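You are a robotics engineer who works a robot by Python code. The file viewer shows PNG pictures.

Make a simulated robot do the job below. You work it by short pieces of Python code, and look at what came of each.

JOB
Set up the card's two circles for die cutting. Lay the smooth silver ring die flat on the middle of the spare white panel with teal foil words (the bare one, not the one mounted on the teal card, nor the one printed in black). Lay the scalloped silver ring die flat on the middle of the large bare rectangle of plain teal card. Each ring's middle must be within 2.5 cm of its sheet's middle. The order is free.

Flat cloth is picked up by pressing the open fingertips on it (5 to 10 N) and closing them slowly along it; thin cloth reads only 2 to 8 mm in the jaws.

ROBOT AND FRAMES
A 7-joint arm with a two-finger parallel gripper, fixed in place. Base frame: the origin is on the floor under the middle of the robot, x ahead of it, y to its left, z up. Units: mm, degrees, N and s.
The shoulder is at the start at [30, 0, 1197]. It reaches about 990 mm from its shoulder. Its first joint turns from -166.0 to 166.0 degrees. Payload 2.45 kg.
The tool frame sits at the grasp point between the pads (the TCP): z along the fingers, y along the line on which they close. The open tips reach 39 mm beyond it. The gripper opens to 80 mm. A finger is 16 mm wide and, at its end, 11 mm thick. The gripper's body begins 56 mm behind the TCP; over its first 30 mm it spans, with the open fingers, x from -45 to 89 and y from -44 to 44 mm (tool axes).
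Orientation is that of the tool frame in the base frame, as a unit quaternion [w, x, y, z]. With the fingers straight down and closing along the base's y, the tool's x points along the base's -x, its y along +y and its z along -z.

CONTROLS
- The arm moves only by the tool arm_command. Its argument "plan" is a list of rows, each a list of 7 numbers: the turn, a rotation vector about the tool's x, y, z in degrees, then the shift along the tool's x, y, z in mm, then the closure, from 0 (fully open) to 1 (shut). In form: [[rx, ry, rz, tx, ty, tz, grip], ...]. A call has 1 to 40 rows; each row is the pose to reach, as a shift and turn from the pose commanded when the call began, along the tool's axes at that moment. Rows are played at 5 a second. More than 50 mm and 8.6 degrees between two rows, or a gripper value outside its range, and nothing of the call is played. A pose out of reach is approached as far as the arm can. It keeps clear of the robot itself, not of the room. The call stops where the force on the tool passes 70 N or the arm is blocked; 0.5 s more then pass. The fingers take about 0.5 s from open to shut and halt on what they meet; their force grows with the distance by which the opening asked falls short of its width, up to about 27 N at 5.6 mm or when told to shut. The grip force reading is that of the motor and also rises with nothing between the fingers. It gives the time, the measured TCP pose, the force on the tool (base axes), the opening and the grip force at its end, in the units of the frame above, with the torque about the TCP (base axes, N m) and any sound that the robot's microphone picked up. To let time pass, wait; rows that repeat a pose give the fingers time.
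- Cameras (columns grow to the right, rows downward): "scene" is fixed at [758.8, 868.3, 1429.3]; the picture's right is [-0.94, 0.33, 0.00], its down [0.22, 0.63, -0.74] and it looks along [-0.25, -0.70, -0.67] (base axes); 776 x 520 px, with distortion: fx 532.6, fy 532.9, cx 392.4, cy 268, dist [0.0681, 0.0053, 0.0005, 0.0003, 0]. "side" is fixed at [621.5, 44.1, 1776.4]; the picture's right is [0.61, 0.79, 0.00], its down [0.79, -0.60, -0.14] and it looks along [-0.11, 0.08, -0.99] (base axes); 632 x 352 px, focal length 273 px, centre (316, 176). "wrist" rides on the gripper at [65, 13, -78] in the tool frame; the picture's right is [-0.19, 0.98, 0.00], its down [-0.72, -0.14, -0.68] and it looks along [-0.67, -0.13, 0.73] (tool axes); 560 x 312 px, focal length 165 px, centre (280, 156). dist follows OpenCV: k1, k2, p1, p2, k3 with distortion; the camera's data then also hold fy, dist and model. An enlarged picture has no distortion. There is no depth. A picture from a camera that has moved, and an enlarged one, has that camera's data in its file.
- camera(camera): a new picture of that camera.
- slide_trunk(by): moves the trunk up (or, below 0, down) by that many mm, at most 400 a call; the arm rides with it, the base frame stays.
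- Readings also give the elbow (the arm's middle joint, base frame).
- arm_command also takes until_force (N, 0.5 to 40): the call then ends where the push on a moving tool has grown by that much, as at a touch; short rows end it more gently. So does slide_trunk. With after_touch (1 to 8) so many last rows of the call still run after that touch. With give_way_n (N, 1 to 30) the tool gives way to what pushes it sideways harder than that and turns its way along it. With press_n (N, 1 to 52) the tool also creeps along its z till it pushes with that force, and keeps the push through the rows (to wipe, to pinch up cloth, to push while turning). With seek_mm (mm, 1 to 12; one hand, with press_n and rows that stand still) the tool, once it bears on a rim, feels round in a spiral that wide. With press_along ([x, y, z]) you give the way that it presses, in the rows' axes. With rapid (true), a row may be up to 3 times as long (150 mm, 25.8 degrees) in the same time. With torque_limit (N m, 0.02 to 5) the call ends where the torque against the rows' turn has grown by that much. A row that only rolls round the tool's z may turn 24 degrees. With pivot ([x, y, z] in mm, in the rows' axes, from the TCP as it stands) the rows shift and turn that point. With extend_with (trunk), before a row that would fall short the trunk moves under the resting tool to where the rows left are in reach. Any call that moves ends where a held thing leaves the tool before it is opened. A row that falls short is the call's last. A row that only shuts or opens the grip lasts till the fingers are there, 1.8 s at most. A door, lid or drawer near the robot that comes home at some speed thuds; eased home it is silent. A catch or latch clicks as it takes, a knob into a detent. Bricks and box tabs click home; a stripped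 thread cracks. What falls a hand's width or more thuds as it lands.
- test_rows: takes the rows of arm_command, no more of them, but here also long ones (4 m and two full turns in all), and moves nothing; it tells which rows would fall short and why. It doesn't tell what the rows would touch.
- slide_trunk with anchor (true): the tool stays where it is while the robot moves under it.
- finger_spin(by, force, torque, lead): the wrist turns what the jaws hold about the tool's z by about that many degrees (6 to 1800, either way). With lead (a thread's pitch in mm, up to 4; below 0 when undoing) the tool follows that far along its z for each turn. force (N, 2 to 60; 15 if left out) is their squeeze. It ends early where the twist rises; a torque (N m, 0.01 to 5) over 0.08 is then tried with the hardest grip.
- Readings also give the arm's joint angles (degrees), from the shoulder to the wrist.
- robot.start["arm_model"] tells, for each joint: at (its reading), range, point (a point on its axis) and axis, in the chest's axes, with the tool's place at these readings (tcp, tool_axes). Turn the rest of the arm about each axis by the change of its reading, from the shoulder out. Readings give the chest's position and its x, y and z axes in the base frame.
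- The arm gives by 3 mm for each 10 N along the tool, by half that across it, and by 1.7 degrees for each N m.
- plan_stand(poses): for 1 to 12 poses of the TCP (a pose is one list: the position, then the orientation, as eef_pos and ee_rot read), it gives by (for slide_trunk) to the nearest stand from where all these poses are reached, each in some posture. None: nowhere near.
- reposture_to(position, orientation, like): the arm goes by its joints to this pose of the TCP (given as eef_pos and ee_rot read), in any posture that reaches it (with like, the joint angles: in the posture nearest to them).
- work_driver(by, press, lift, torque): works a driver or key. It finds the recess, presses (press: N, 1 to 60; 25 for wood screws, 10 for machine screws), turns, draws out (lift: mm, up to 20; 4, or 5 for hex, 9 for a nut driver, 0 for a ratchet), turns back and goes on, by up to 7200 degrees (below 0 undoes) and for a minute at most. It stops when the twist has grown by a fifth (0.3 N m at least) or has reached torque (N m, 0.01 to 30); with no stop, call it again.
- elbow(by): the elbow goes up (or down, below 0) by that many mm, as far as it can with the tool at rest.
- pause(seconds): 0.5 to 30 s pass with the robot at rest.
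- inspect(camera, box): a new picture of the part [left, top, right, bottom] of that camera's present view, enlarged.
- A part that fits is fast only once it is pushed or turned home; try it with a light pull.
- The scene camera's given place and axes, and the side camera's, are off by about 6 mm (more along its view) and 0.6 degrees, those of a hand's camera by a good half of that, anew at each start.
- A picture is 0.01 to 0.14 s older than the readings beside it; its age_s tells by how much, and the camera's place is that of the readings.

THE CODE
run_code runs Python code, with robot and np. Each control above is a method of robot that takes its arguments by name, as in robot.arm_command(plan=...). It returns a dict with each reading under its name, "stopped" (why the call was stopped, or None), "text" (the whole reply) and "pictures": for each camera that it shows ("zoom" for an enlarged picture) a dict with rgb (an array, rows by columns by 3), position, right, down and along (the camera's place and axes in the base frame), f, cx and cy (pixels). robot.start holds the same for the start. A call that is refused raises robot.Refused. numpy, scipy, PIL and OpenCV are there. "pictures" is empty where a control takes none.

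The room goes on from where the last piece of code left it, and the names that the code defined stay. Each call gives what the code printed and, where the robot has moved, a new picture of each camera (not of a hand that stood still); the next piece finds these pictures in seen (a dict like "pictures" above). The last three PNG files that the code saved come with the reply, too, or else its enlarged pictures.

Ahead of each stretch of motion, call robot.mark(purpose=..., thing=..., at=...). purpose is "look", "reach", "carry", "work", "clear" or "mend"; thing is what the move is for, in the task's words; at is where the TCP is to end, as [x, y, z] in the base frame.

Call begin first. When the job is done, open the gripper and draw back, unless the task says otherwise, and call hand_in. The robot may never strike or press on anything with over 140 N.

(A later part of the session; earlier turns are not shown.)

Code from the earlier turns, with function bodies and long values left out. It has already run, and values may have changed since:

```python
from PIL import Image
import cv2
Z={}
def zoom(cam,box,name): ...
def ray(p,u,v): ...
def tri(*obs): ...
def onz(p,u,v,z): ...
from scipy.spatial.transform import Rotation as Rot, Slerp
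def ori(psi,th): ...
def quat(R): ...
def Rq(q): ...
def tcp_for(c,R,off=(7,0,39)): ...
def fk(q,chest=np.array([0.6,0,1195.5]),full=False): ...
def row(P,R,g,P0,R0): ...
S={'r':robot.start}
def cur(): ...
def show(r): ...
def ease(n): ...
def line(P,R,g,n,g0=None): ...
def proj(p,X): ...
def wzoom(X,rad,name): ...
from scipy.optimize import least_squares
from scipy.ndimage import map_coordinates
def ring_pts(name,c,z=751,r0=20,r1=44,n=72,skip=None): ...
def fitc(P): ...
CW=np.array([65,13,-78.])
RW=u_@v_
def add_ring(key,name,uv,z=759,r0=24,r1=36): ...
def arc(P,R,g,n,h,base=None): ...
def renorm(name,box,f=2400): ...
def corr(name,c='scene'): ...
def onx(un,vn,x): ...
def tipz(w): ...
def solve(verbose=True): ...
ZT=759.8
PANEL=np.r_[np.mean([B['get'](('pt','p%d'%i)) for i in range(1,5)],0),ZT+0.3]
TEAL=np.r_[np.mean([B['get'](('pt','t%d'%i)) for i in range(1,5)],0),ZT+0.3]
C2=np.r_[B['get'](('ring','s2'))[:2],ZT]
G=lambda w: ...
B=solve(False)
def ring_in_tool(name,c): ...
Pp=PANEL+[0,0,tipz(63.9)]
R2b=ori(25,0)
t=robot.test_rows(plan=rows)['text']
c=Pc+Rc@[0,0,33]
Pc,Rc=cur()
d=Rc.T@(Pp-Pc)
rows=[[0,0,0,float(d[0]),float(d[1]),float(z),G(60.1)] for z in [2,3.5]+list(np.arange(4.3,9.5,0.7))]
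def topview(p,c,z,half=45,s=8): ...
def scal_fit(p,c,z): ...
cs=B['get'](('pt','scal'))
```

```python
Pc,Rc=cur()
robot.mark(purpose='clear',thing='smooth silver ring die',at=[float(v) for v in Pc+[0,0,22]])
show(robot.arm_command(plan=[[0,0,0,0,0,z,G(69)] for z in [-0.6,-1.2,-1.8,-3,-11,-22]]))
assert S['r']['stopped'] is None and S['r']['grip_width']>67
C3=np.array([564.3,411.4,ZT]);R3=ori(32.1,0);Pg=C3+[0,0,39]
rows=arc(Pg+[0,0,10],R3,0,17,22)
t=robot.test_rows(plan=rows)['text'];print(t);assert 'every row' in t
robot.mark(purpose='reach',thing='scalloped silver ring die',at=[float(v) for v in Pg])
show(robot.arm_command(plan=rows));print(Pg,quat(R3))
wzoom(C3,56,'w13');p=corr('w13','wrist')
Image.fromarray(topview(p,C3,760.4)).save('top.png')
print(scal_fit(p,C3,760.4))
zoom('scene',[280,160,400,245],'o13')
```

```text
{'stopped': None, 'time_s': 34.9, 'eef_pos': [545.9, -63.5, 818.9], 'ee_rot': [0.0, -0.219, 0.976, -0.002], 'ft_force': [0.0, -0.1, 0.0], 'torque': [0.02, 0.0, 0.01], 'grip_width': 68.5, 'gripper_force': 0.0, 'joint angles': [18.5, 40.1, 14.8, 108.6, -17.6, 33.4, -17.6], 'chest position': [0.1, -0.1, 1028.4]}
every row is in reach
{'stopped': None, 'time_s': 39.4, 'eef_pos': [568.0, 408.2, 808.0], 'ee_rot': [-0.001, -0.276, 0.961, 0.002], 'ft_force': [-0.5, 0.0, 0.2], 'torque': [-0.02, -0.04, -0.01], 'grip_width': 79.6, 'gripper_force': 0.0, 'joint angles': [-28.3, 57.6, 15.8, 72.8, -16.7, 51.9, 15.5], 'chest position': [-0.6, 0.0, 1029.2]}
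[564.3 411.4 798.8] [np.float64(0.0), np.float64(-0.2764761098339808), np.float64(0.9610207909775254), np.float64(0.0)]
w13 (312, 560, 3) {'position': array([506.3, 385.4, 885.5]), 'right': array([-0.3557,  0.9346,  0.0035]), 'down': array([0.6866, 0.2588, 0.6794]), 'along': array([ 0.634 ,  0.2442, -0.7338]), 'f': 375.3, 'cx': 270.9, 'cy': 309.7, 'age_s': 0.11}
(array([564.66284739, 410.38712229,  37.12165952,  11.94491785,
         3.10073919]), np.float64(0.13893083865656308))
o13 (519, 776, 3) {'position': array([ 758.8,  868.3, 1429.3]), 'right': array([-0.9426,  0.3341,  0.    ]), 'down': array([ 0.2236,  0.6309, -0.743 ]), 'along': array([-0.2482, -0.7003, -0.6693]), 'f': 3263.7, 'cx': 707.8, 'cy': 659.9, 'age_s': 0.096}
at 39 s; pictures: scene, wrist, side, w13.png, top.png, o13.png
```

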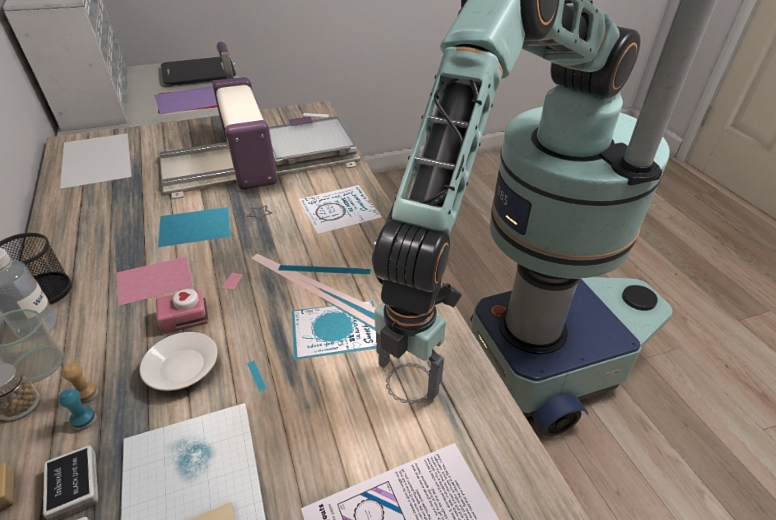

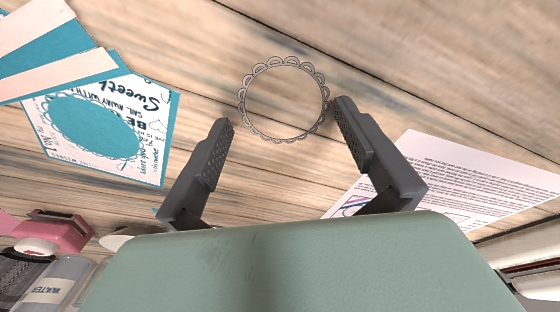

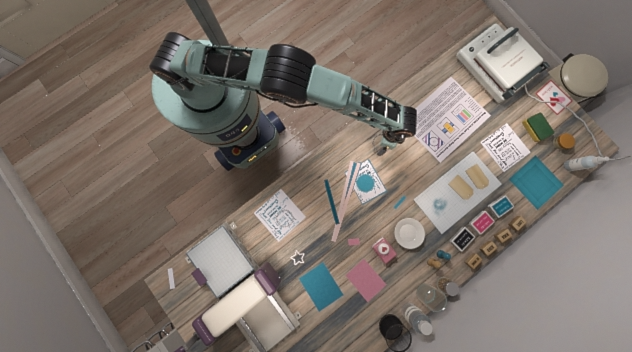

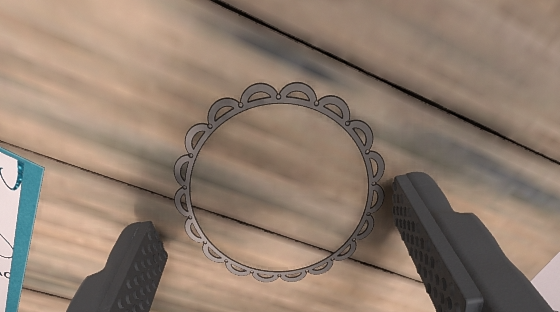

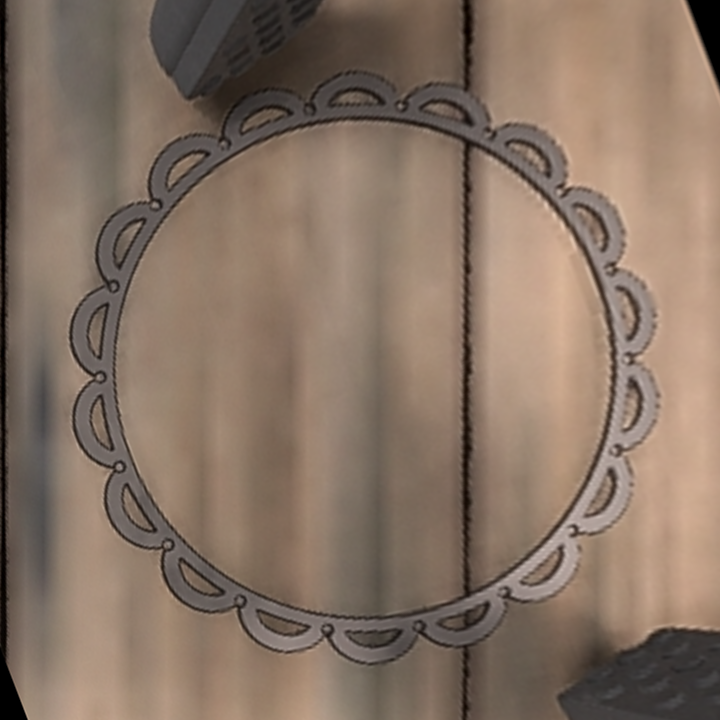

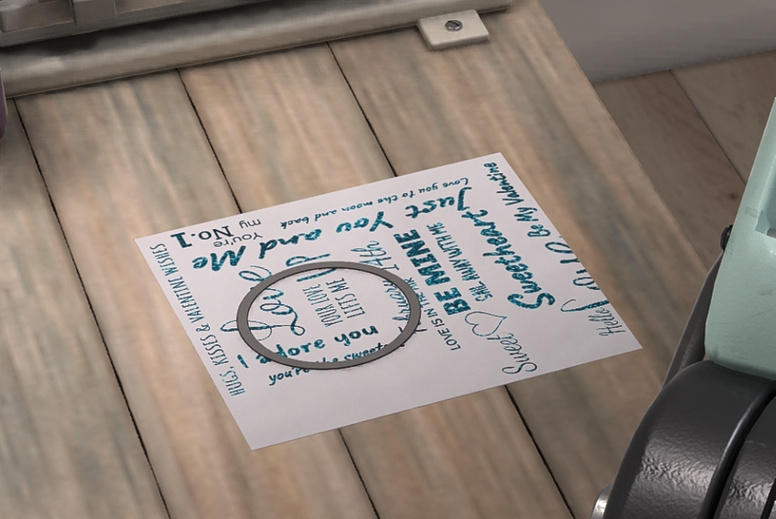

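```python
p=corr('o13')
K=np.array([onz(p,*uv,759.8) for uv in [(134,238),(501,152),(641,348),(253,449)]]);print(K.round(1),K.mean(0).round(1))
c=onz(p,328,314,760.8);x,e=fitc(ring_pts('o13c',c,z=760.8,r0=24,r1=36));print(c,x,np.median(e),'offset',x[:2]-K.mean(0)[:2],np.linalg.norm(x[:2]-K.mean(0)[:2]))
zoom('side',[245,183,315,247],'s13')
print(S['r']['text'])
```

```text
[[ 618.7 -121.1  759.8]
 [ 478.9 -130.8  759.8]
 [ 469.4    1.2  759.8]
 [ 607.9   11.4  759.8]] [543.7 -59.8 759.8]
[565.54120056 -52.14405775 760.8       ] [565.38896164 -51.97128139  29.76558446] 0.1154513591673485 offset [21.67271381  7.85873449] 23.053551390441626
s13 (352, 632, 3) {'position': array([ 621.5,   44.1, 1776.4]), 'right': array([0.6078, 0.7941, 0.    ]), 'down': array([ 0.7865, -0.602 , -0.1381]), 'along': array([-0.1097,  0.0839, -0.9904]), 'f': 1502.4, 'cx': 514.0, 'cy': -38.5, 'age_s': 0.125}
time_s: 39.4
eef_pos: [568.0, 408.2, 808.0]
ee_rot: [-0.001, -0.276, 0.961, 0.002]
ft_force: [-0.5, 0.0, 0.2]
torque: [-0.02, -0.04, -0.01]
grip_width: 79.6
gripper_force: 0.0
joint angles: [-28.3, 57.6, 15.8, 72.8, -16.7, 51.9, 15.5]
elbow: [344.9, 183.4, 1217.4]
joints allow a turn about the tool's z of: [200.0, -210.0]
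trunk travel left (down, up): [-57.0, 483.0]
chest position: [-0.6, 0.0, 1029.2]
chest axes: [[1.0, 0.0002, -0.0003], [-0.0002, 1.0, 0.0], [0.0003, 0.0, 1.0]]
at 39 s; pictures: s13.png
```

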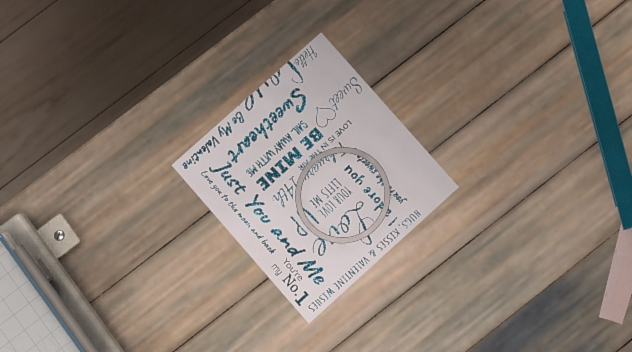

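```python
def scal_in_tool(name,c):
    p=corr(name,'wrist');z=c[2]
    x,e=scal_fit(p,c,z);x,e=scal_fit(p,x[:2],z)
    X=p['position']+(np.r_[x[:2],z]-p['position'])*37.15/x[2]
    q=Z[name];Rt=np.c_[q['right'],q['down'],q['along']]@RW.T
    t=Rt.T@(X-q['position'])+CW
    print(name,'scalloped top centre in tool',t.round(2),x.round(2),round(e,2),'tilt',np.degrees(Rt[2,:2]).round(2));return t,Rt
t,Rt=scal_in_tool('w13',C3+[0,0,0.6])
Pc,Rc=cur()
rv=(np.degrees(Rot.from_matrix(Rt.T@R3).as_rotvec())+np.degrees(Rot.from_matrix(Rc.T@R3).as_rotvec()))/2;print(rv)
tt=t-Rot.from_rotvec(np.radians(rv)).as_matrix()@[0,0,t[2]];print(tt)
rows=[[float(v) for v in [*(rv*s),tt[0]*s,tt[1]*s*0.9,z,0]] for s,z in [(0.5,2),(1,4.5),(1,6)]]
show(robot.arm_command(plan=rows))
wzoom(C3,56,'w14');t,Rt=scal_in_tool('w14',C3+[0,0,0.6])
```

```text
w13 scalloped top centre in tool [ 2.02  2.8  47.04] [564.67 410.38  37.13  11.98   3.12] 0.13 tilt [0.09 0.22]
[ 0.23912448 -0.0682418  -0.09174659]
[2.07773558e+00 2.99444690e+00 4.43005608e-04]
{'stopped': None, 'time_s': 40.3, 'eef_pos': [563.0, 411.4, 801.3], 'ee_rot': [0.003, -0.274, 0.962, -0.001], 'ft_force': [1.1, 0.0, 0.1], 'torque': [0.01, 0.0, 0.0], 'grip_width': 79.6, 'gripper_force': 0.1, 'joint angles': [-28.9, 57.7, 15.3, 73.6, -17.1, 50.8, 16.2], 'chest position': [-0.5, 0.1, 1029.2]}
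w14 (312, 560, 3) {'position': array([500.4, 388.4, 880.6]), 'right': array([-0.3552,  0.9348, -0.0019]), 'down': array([0.6809, 0.2601, 0.6846]), 'along': array([ 0.6404,  0.2419, -0.729 ]), 'f': 383.7, 'cx': 283.5, 'cy': 295.7, 'age_s': 0.107}
w14 scalloped top centre in tool [-0.64 -0.07 42.08] [563.87 412.11  37.29  11.98   3.08] 0.12 tilt [-0.25 -0.16]
at 40 s; pictures: scene, wrist, side, w14.png
```

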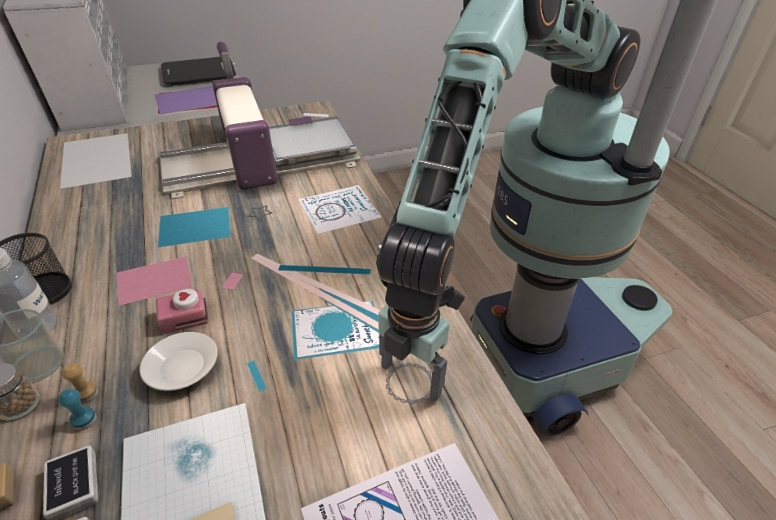

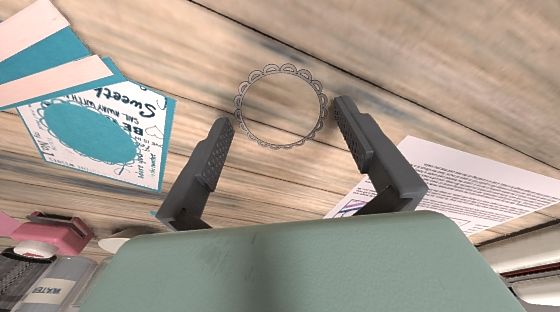

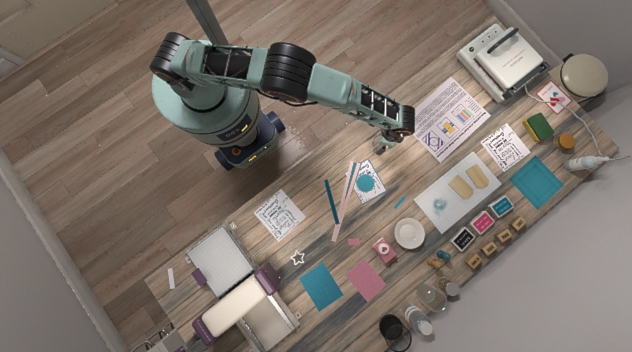

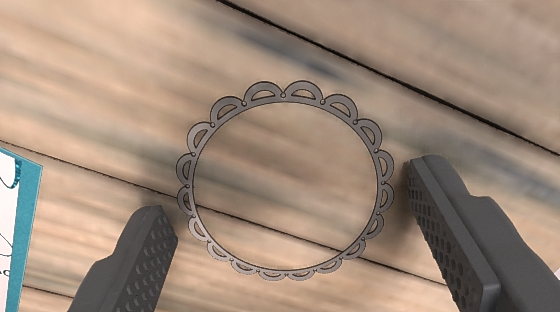

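```python
rows=[[-0.08,0.12,0,-0.4,0,float(z),0] for z in np.arange(1.5,9,0.8)]
show(robot.arm_command(plan=rows,until_force=4))
wzoom(C3,56,'w15');t,Rt=scal_in_tool('w15',C3+[0,0,0.6])
if abs(t[1])<1.8 and t[2]<38.8:
    show(robot.arm_command(plan=[[0,0,0,0,0,0,G(w)] for w in [80,80,76.6,76.6,76.6,73.4,73.4,70.1,70.1]],press_n=9))
    wzoom(C3,56,'w16');t,Rt=scal_in_tool('w16',C3+[0,0,0.6]);print('tip z',tipz(S['r']['grip_width']))
```

```text
{'stopped': "stopped in row 8: the force on the tool changed by as much as was asked; the commanded pose now lies on the row's line, as far along as the tool got", 'time_s': 42.4, 'eef_pos': [563.1, 409.3, 798.5], 'ee_rot': [0.0, -0.276, 0.961, -0.001], 'ft_force': [1.1, -1.2, 0.9], 'torque': [-0.06, 0.08, 0.04], 'grip_width': 79.6, 'gripper_force': 0.1, 'joint angles': [-28.8, 58.2, 15.4, 73.3, -17.0, 50.8, 16.0], 'chest position': [-1.1, 0.1, 1029.2]}
w15 (312, 560, 3) {'position': array([502.8, 386.6, 876.7]), 'right': array([-3.558e-01,  9.346e-01,  9.000e-04]), 'down': array([0.6837, 0.2597, 0.682 ]), 'along': array([ 0.6371,  0.2432, -0.7313]), 'f': 372.6, 'cx': 276.6, 'cy': 291.7, 'age_s': 0.106}
w15 scalloped top centre in tool [-1.32  1.05 40.52] [564.38 411.27  36.47  12.02   3.04] 0.45 tilt [-0.08  0.04]
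at 42 s; pictures: scene, wrist, side, w15.png
```

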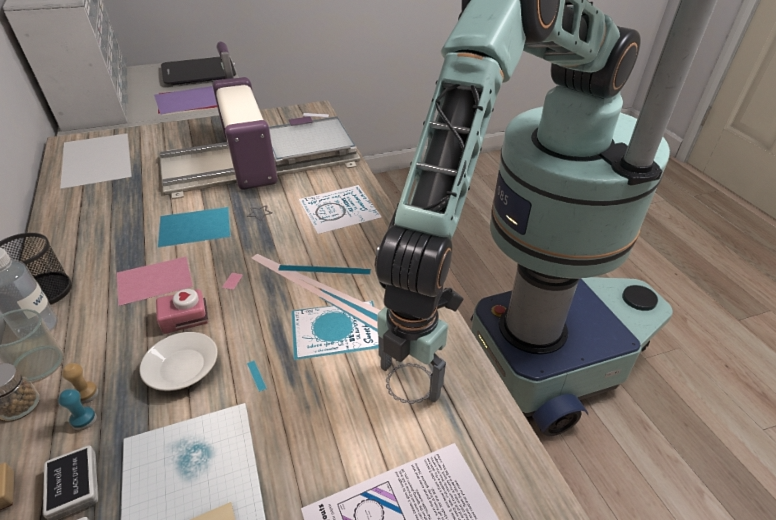

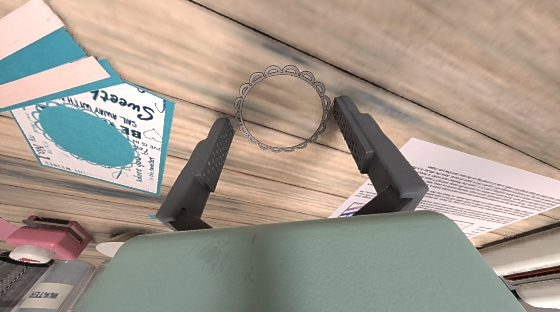

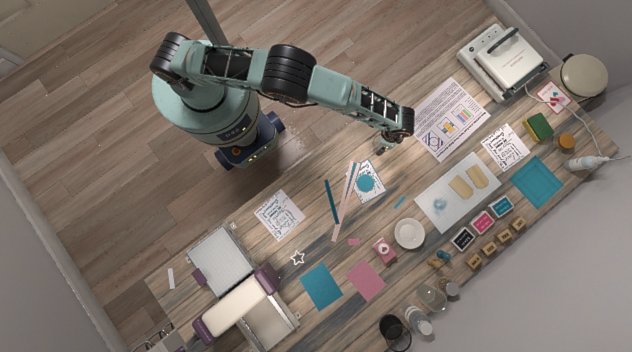

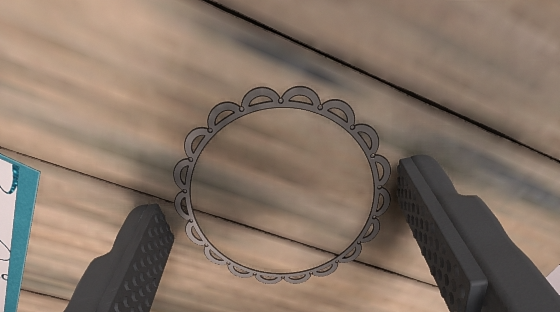

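```python
from scipy.ndimage import gaussian_filter
def inner_fit(p,c,z):
    lum=p['rgb'].astype(float).mean(2);rr=np.arange(27,33.5,0.03);pts=[]
    for a in np.radians(np.arange(0,360,3.0)):
        X=np.c_[c[0]+rr*np.cos(a),c[1]+rr*np.sin(a),np.full(len(rr),z)];uv=proj(p,X)
        L=map_coordinates(lum,[uv[:,1],uv[:,0]],order=3,prefilter=False);bg=np.median(L[:40]);k=np.where(L<0.8*bg)[0]
        if len(k):
            i=k[0]
            while i<len(L)-1 and L[i+1]<L[i]:i+=1
            pts.append(X[i])
    return fitc(np.array(pts))
xi,e=inner_fit(corr('w13','wrist'),C3,760.4);print(xi,np.median(e));xj,e=inner_fit(corr('w14','wrist'),C3,760.4);print(xj,np.median(e))
RI=(xi[2]+xj[2])/2
def scal_in_tool(name,c):
    p=corr(name,'wrist');z=c[2]
    x,e=inner_fit(p,c,z);x,e=inner_fit(p,x[:2],z)
    X=p['position']+(np.r_[x[:2],z]-p['position'])*RI/x[2]
    q=Z[name];Rt=np.c_[q['right'],q['down'],q['along']]@RW.T
    t=Rt.T@(X-q['position'])+CW
    print(name,'scalloped centre in tool',t.round(2),x.round(2),np.median(e).round(2),'tilt',np.degrees(Rt[2,:2]).round(2));return t,Rt
t,Rt=scal_in_tool('w15',C3+[0,0,0.6])
if abs(t[1])<1.8 and t[2]<39.3:
    show(robot.arm_command(plan=[[0,0,0,0,0,0,G(w)] for w in [80,80,76.6,76.6,76.6,73.4,73.4,70.1,70.1]],press_n=9))
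    wzoom(C3,56,'w16');t,Rt=scal_in_tool('w16',C3+[0,0,0.6]);print('tip z',tipz(S['r']['grip_width']))
```

```text
[564.73203726 410.48225861  31.25903202] 0.027044282807073827
[563.95076977 412.21426289  31.41387777] 0.02319011539426441
w15 scalloped centre in tool [-0.94  1.25 38.06] [565.23 411.77  31.42] 0.02 tilt [-0.08  0.04]
{'stopped': None, 'time_s': 44.8, 'eef_pos': [563.9, 410.9, 797.3], 'ee_rot': [0.0, -0.277, 0.961, 0.0], 'ft_force': [-1.2, -1.4, 7.6], 'torque': [0.01, 0.09, -0.02], 'grip_width': 74.3, 'gripper_force': 16.3, 'joint angles': [-28.9, 58.5, 15.4, 73.0, -17.0, 50.7, 15.9], 'chest position': [-1.0, -0.1, 1029.2]}
w16 (312, 560, 3) {'position': array([501.6, 387.5, 873.5]), 'right': array([-3.578e-01,  9.338e-01,  2.000e-04]), 'down': array([0.6836, 0.2618, 0.6813]), 'along': array([ 0.6361,  0.244 , -0.732 ]), 'f': 372.6, 'cx': 281.1, 'cy': 284.9, 'age_s': 0.114}
w16 scalloped centre in tool [-0.18 -0.11 36.15] [563.25 410.84  31.05] 0.03 tilt [-0.02  0.01]
tip z 37.204499999999996
at 45 s; pictures: scene, wrist, side, w16.png
```

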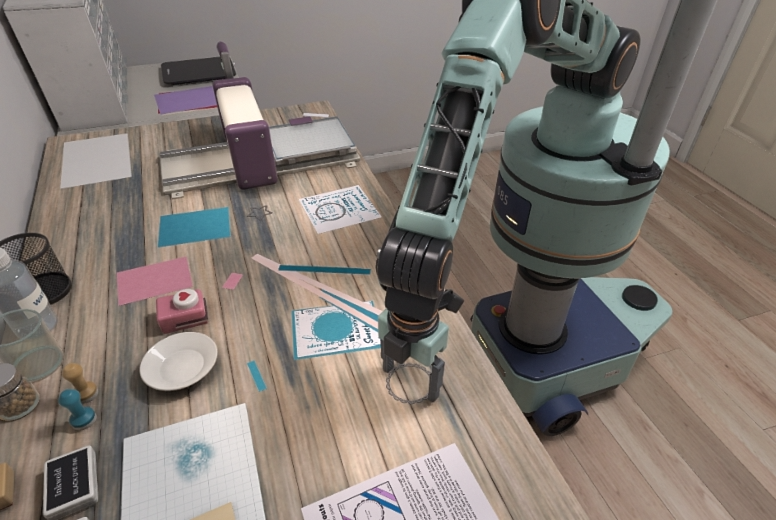

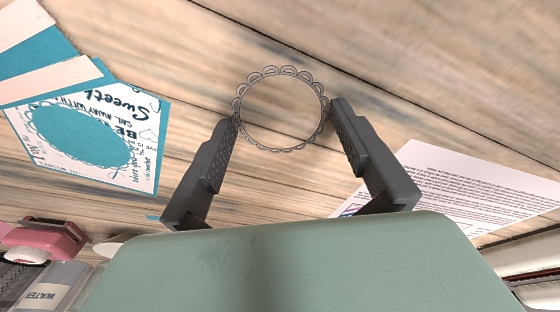

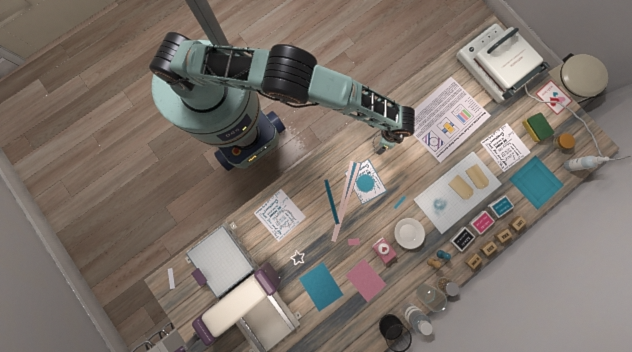

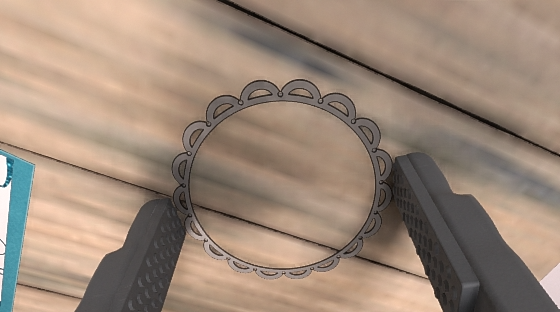

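```python
print(TEAL)
R4=ori(-6.6,8.5);rad=np.array([np.cos(np.radians(-6.6)),np.sin(np.radians(-6.6)),0])
Pt=tcp_for(TEAL-1.5*rad+[0,0,37.2*np.sin(np.radians(8.5))],R4,(0,0,37.2))
robot.mark(purpose='carry',thing='scalloped silver ring die',at=[float(v) for v in Pt])
Pc,Rc=cur()
show(robot.arm_command(plan=line(Pc+[0,0,22],Rc,G(70.1),4)))
wzoom(C3+[0,0,19],56,'w17');Pc,Rc=cur();t,Rt=scal_in_tool('w17',Pc+Rc@[0,0,36.3])
assert S['r']['stopped'] is None and S['r']['grip_width']>73 and t[2]<37.2
rows=arc(Pt+[0,0,6],R4,G(70.1),21,10)
t=robot.test_rows(plan=rows)['text'];print(t);assert 'every row' in t
show(robot.arm_command(plan=rows));print(Pt)
wzoom(TEAL,95,'w18');zoom('scene',[140,185,260,265],'o18')
```

```text
[835.97388419 -93.67101469 760.1       ]
{'stopped': None, 'time_s': 45.9, 'eef_pos': [562.6, 410.3, 815.9], 'ee_rot': [0.001, -0.277, 0.961, 0.0], 'ft_force': [0.2, -0.4, 0.4], 'torque': [0.01, -0.05, 0.0], 'grip_width': 74.3, 'gripper_force': 17.0, 'joint angles': [-28.7, 56.7, 15.6, 73.5, -16.6, 52.0, 15.8], 'chest position': [-0.7, 0.1, 1029.2]}
w17 (312, 560, 3) {'position': array([502.1, 387.5, 891.9]), 'right': array([-3.582e-01,  9.336e-01,  7.000e-04]), 'down': array([0.6822, 0.2612, 0.683 ]), 'along': array([ 0.6375,  0.2451, -0.7305]), 'f': 367.3, 'cx': 280.0, 'cy': 285.3, 'age_s': 0.12}
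w17 scalloped centre in tool [-0.29 -0.16 36.28] [563.66 410.86  30.83] 0.05 tilt [-0.15  0.01]
every row is in reach
{'stopped': None, 'time_s': 50.4, 'eef_pos': [828.3, -93.0, 805.9], 'ee_rot': [0.071, 0.057, 0.996, -0.005], 'ft_force': [1.1, 0.1, 0.3], 'torque': [0.02, 0.01, 0.04], 'grip_width': 74.3, 'gripper_force': 16.9, 'joint angles': [8.4, 77.5, 7.4, 29.5, -8.0, 65.2, 2.2], 'chest position': [-0.4, 0.0, 1029.1]}
[829.02175486 -92.86662588 802.38990021]
w18 (312, 560, 3) {'position': array([755. , -70.9, 872.6]), 'right': array([0.3019, 0.953 , 0.0251]), 'down': array([ 0.5949, -0.2088,  0.7762]), 'along': array([ 0.7449, -0.2194, -0.63  ]), 'f': 293.8, 'cx': 284.5, 'cy': 278.1, 'age_s': 0.12}
o18 (519, 776, 3) {'position': array([ 758.8,  868.3, 1429.3]), 'right': array([-0.9426,  0.3341,  0.    ]), 'down': array([ 0.2236,  0.6309, -0.743 ]), 'along': array([-0.2482, -0.7003, -0.6693]), 'f': 3478.8, 'cx': 1630.4, 'cy': 539.2, 'age_s': 0.107}
at 50 s; pictures: scene, wrist, side, w17.png, w18.png, o18.png
```

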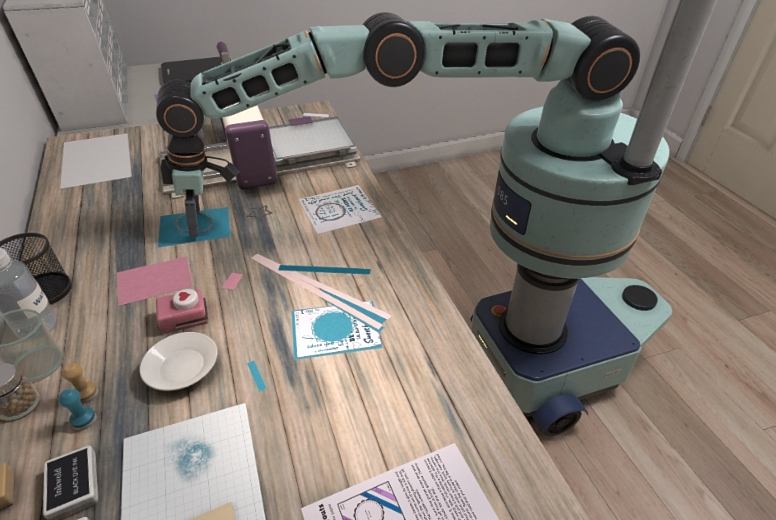

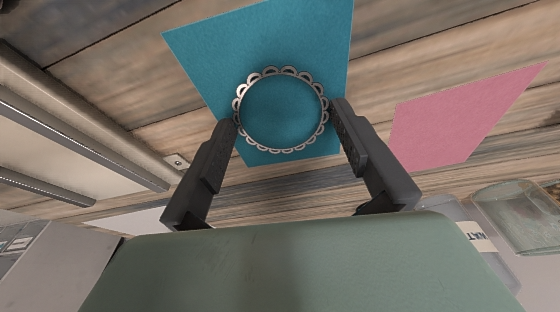

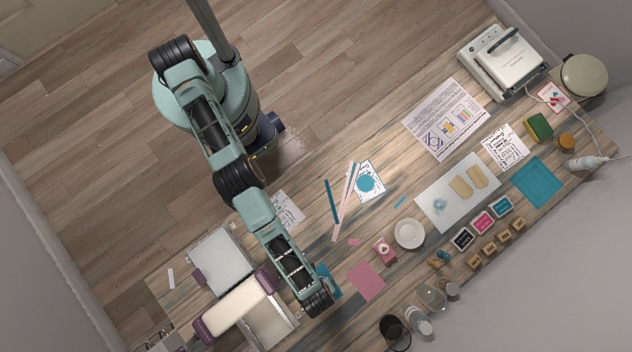

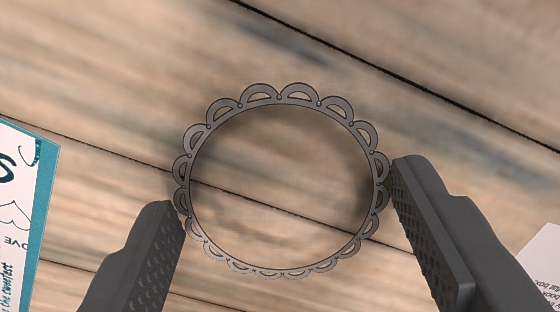

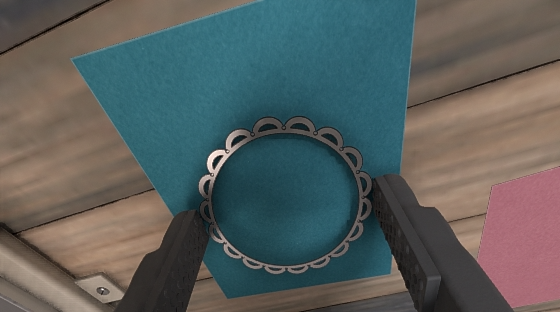

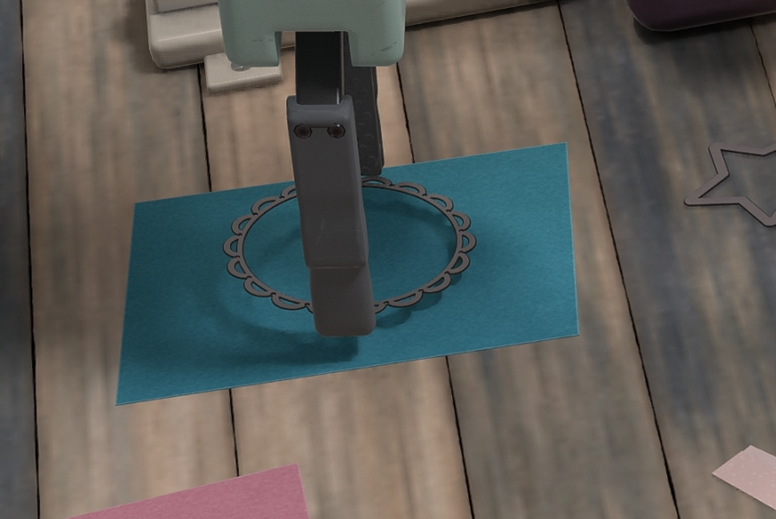

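```python
p=corr('w18','wrist');K=np.array([onz(p,*uv,759.9) for uv in [(72,58),(228,298),(391,273)]]);print(K.round(1),(K[0]+K[2])/2,np.linalg.norm(K[0]-K[2]),np.linalg.norm(B['get'](('pt','t2'))-B['get'](('pt','t4'))))
q=Z['w18'];Rt=np.c_[q['right'],q['down'],q['along']]@RW.T;Pc,Rc=cur()
Pm=(Pc+q['position']-Rt@CW)/2
low=Pm+Rc@[37,0,37.2];print('centre',Pm+Rc@[0,0,37.2],'low edge',low)
h=float(np.clip(low[2]-759.9,3,5))
rows=[[0,0,0,*[float(v) for v in Rc.T@[0,0,-h*s]],G(70.1)] for s in [0.4,0.7,0.9,1]]
show(robot.arm_command(plan=rows,until_force=2))
robot.mark(purpose='clear',thing='scalloped silver ring die',at=[float(v) for v in cur()[0]])
show(robot.arm_command(plan=[[0,0,0,0,0,0,G(78.5)]]))
wzoom(TEAL,95,'w19');zoom('scene',[140,185,260,265],'o19');zoom('scene',[280,160,400,245],'o20')
```

```text
[[ 763.9 -140.3  759.9]
 [ 896.1 -151.8  759.9]
 [ 905.2  -49.   759.9]] [834.56773387 -94.62430345 759.9       ] 168.19123590286355 170.52574235593022
centre [833.57830373 -93.45932169 768.4316539 ] low edge [797.19156074 -89.28584511 763.17931843]
{'stopped': None, 'time_s': 51.6, 'eef_pos': [829.3, -92.6, 804.1], 'ee_rot': [0.071, 0.057, 0.996, -0.006], 'ft_force': [-0.4, 0.0, 0.1], 'torque': [-0.02, -0.01, -0.02], 'grip_width': 74.3, 'gripper_force': 17.1, 'joint angles': [8.2, 78.2, 7.4, 28.3, -8.0, 65.5, 2.1], 'chest position': [-0.6, 0.0, 1029.2]}
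{'stopped': None, 'time_s': 52.4, 'eef_pos': [828.4, -93.1, 803.0], 'ee_rot': [0.071, 0.061, 0.996, -0.004], 'ft_force': [0.4, 0.2, -0.1], 'torque': [-0.01, 0.02, -0.01], 'grip_width': 78.6, 'gripper_force': 0.0, 'joint angles': [8.3, 78.0, 7.3, 28.8, -7.9, 65.3, 2.5], 'chest position': [-0.4, 0.0, 1029.2]}
w19 (312, 560, 3) {'position': array([756.4, -69.4, 871.4]), 'right': array([0.3096, 0.9506, 0.0252]), 'down': array([ 0.5934, -0.2139,  0.7759]), 'along': array([ 0.743 , -0.2253, -0.6302]), 'f': 292.2, 'cx': 288.0, 'cy': 276.5, 'age_s': 0.113}
o19 (519, 776, 3) {'position': array([ 758.8,  868.3, 1429.3]), 'right': array([-0.9426,  0.3341,  0.    ]), 'down': array([ 0.2236,  0.6309, -0.743 ]), 'along': array([-0.2482, -0.7003, -0.6693]), 'f': 3478.8, 'cx': 1630.4, 'cy': 539.2, 'age_s': 0.099}
o20 (519, 776, 3) {'position': array([ 758.8,  868.3, 1429.3]), 'right': array([-0.9426,  0.3341,  0.    ]), 'down': array([ 0.2236,  0.6309, -0.743 ]), 'along': array([-0.2482, -0.7003, -0.6693]), 'f': 3263.7, 'cx': 707.8, 'cy': 659.9, 'age_s': 0.099}
at 52 s; pictures: scene, wrist, side, w19.png, o19.png, o20.png
```

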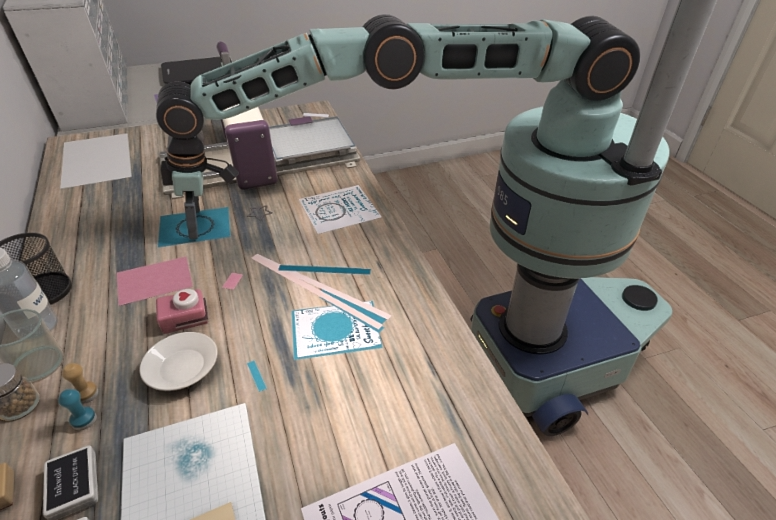

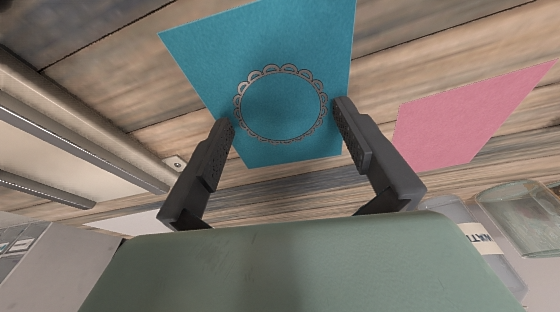

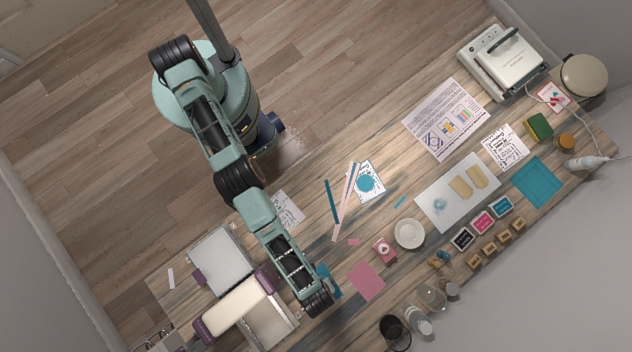

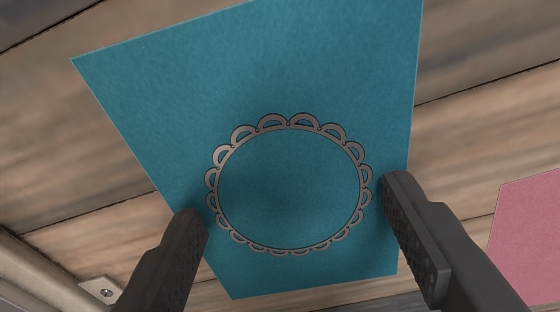

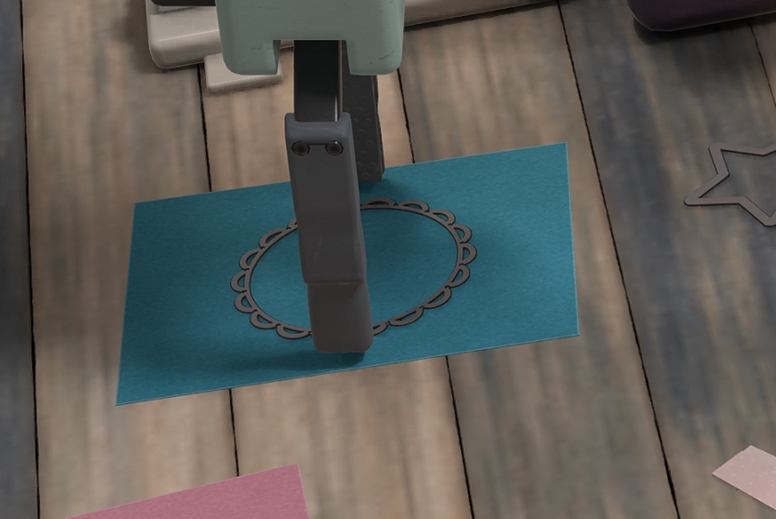

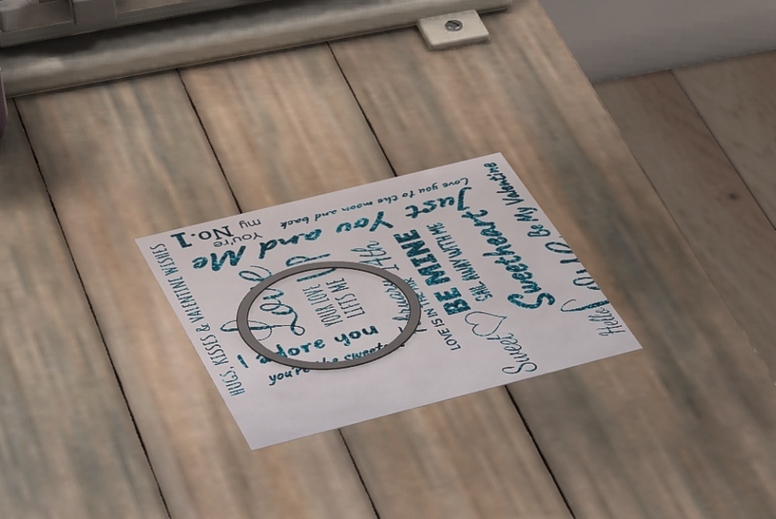

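```python
Pc,Rc=cur();Pe=Pc-100*rad+[0,0,115]
robot.mark(purpose='clear',thing='scalloped silver ring die',at=[float(v) for v in Pe])
rows=[row(Pc-100*rad*(0.15*s+0.85*s*s)+[0,0,115*s],Rc,G(78.5),Pc,Rc) for s in ease(9)]
t=robot.test_rows(plan=rows)['text'];print(t);assert 'every row' in t
show(robot.arm_command(plan=rows))
zoom('scene',[280,160,400,245],'f1');zoom('scene',[140,185,260,265],'f2')
def sheet(p,uvs,ch):
    im=ch(p['rgb'].astype(float));uvs=np.array(uvs,float);L=[]
    for i in range(4):
        a,b=uvs[i],uvs[(i+1)%4];n=np.array([(b-a)[1],-(b-a)[0]]);n/=np.linalg.norm(n);q=[];k=np.arange(-4,4,0.1)
        for s in np.linspace(.05,.95,40):
            uv=a+(b-a)*s+np.outer(k,n);g=abs(np.gradient(map_coordinates(im,[uv[:,1],uv[:,0]],order=3,prefilter=False)));q.append(uv[g.argmax()])
        vx,vy,x0,y0=cv2.fitLine(np.array(q,'f4'),cv2.DIST_HUBER,0,.01,.01).ravel();L.append(np.cross([x0,y0,1.],[x0+100.*vx,y0+100.*vy,1.]))
    K=[np.cross(L[i-1],L[i]) for i in range(4)];return np.array([onz(p,k[0]/k[2],k[1]/k[2],759.8) for k in K])
p=corr('f1');K=sheet(p,[(134,238),(501,152),(641,348),(253,449)],lambda a:a[...,2])
x,e=fitc(ring_pts('f1c',[565.4,-52],z=760.8,r0=26,r1=34));print('smooth',x.round(2),np.median(e),K.mean(0).round(1),np.linalg.norm(x[:2]-K.mean(0)[:2]))
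p=corr('s13','side');K=sheet(p,[(321,32),(458,187),(309,322),(172,165)],lambda a:a[...,2])
x,e=fitc(ring_pts('s13c',onz(p,343,195.5,760.8),z=760.8,r0=26,r1=34));print('smooth, side',x.round(2),np.median(e),K.mean(0).round(1),np.linalg.norm(x[:2]-K.mean(0)[:2]))
p=corr('f2');K=sheet(p,[(134,203),(567,142),(579,335),(116,405)],lambda a:a[...,2]-a[...,0])
x,e=inner_fit(p,onz(p,354,268,760.6),760.6);print('scalloped',x.round(2),np.median(e),K.mean(0).round(1),np.linalg.norm(x[:2]-K.mean(0)[:2]))
```

```text
every row is in reach
{'stopped': None, 'time_s': 54.8, 'eef_pos': [728.7, -81.3, 917.6], 'ee_rot': [0.074, 0.06, 0.995, -0.006], 'ft_force': [0.1, -1.0, -0.2], 'torque': [0.04, -0.02, 0.01], 'grip_width': 78.6, 'gripper_force': 0.1, 'joint angles': [11.9, 48.3, 9.4, 71.8, -9.3, 52.1, 6.0], 'chest position': [0.5, 0.6, 1030.4]}
f1 (519, 776, 3) {'position': array([ 758.8,  868.3, 1429.3]), 'right': array([-0.9426,  0.3341,  0.    ]), 'down': array([ 0.2236,  0.6309, -0.743 ]), 'along': array([-0.2482, -0.7003, -0.6693]), 'f': 3263.7, 'cx': 707.8, 'cy': 659.9, 'age_s': 0.108}
f2 (519, 776, 3) {'position': array([ 758.8,  868.3, 1429.3]), 'right': array([-0.9426,  0.3341,  0.    ]), 'down': array([ 0.2236,  0.6309, -0.743 ]), 'along': array([-0.2482, -0.7003, -0.6693]), 'f': 3478.8, 'cx': 1630.4, 'cy': 539.2, 'age_s': 0.108}
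smooth [565.37 -51.99  29.78] 0.0901061696172114 [543.9 -59.8 759.8] 22.862247060131935
smooth, side [564.54 -53.15  29.9 ] 0.13438475782636417 [543.1 -60.4 759.8] 22.63275515392937
scalloped [835.73 -91.94  31.98] 0.21218618119227983 [836.7 -94.7 759.8] 2.9052739205989577
at 55 s; pictures: scene, wrist, side, f1.png, f2.png
```

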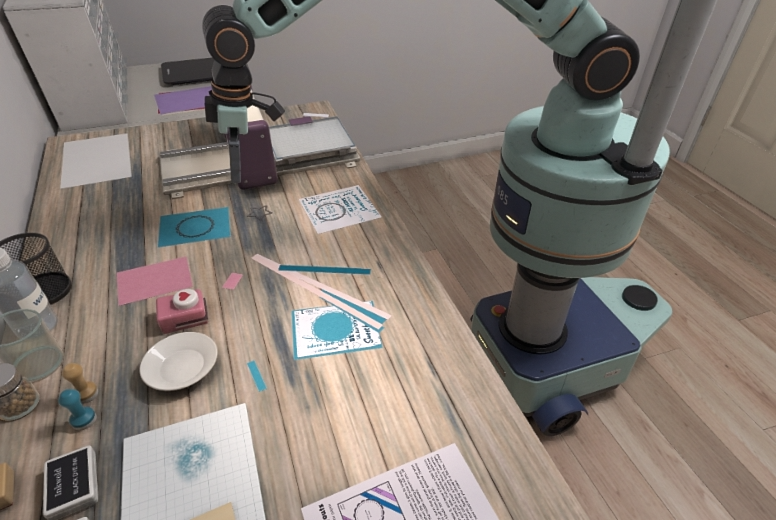

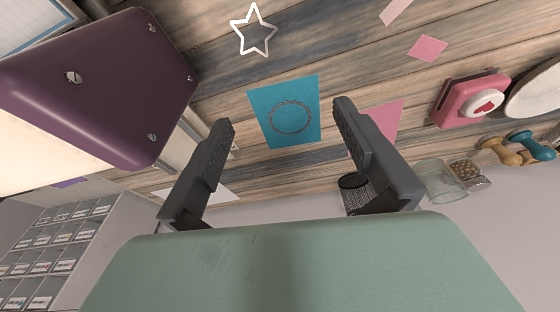

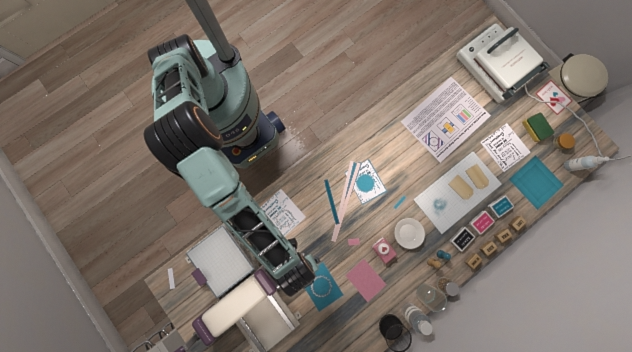

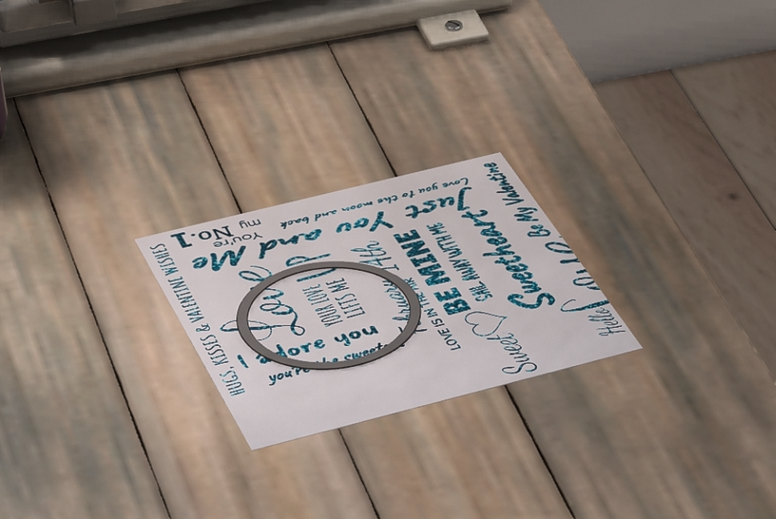

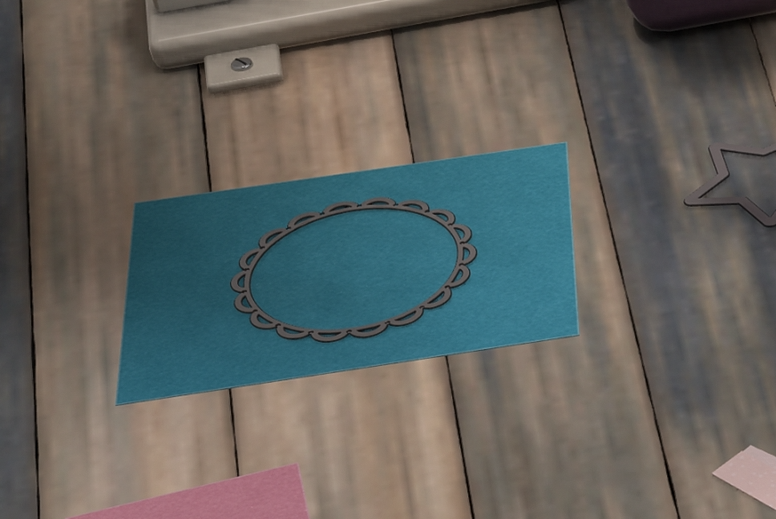

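Request:
hand_in()

```text
Handed in.
```

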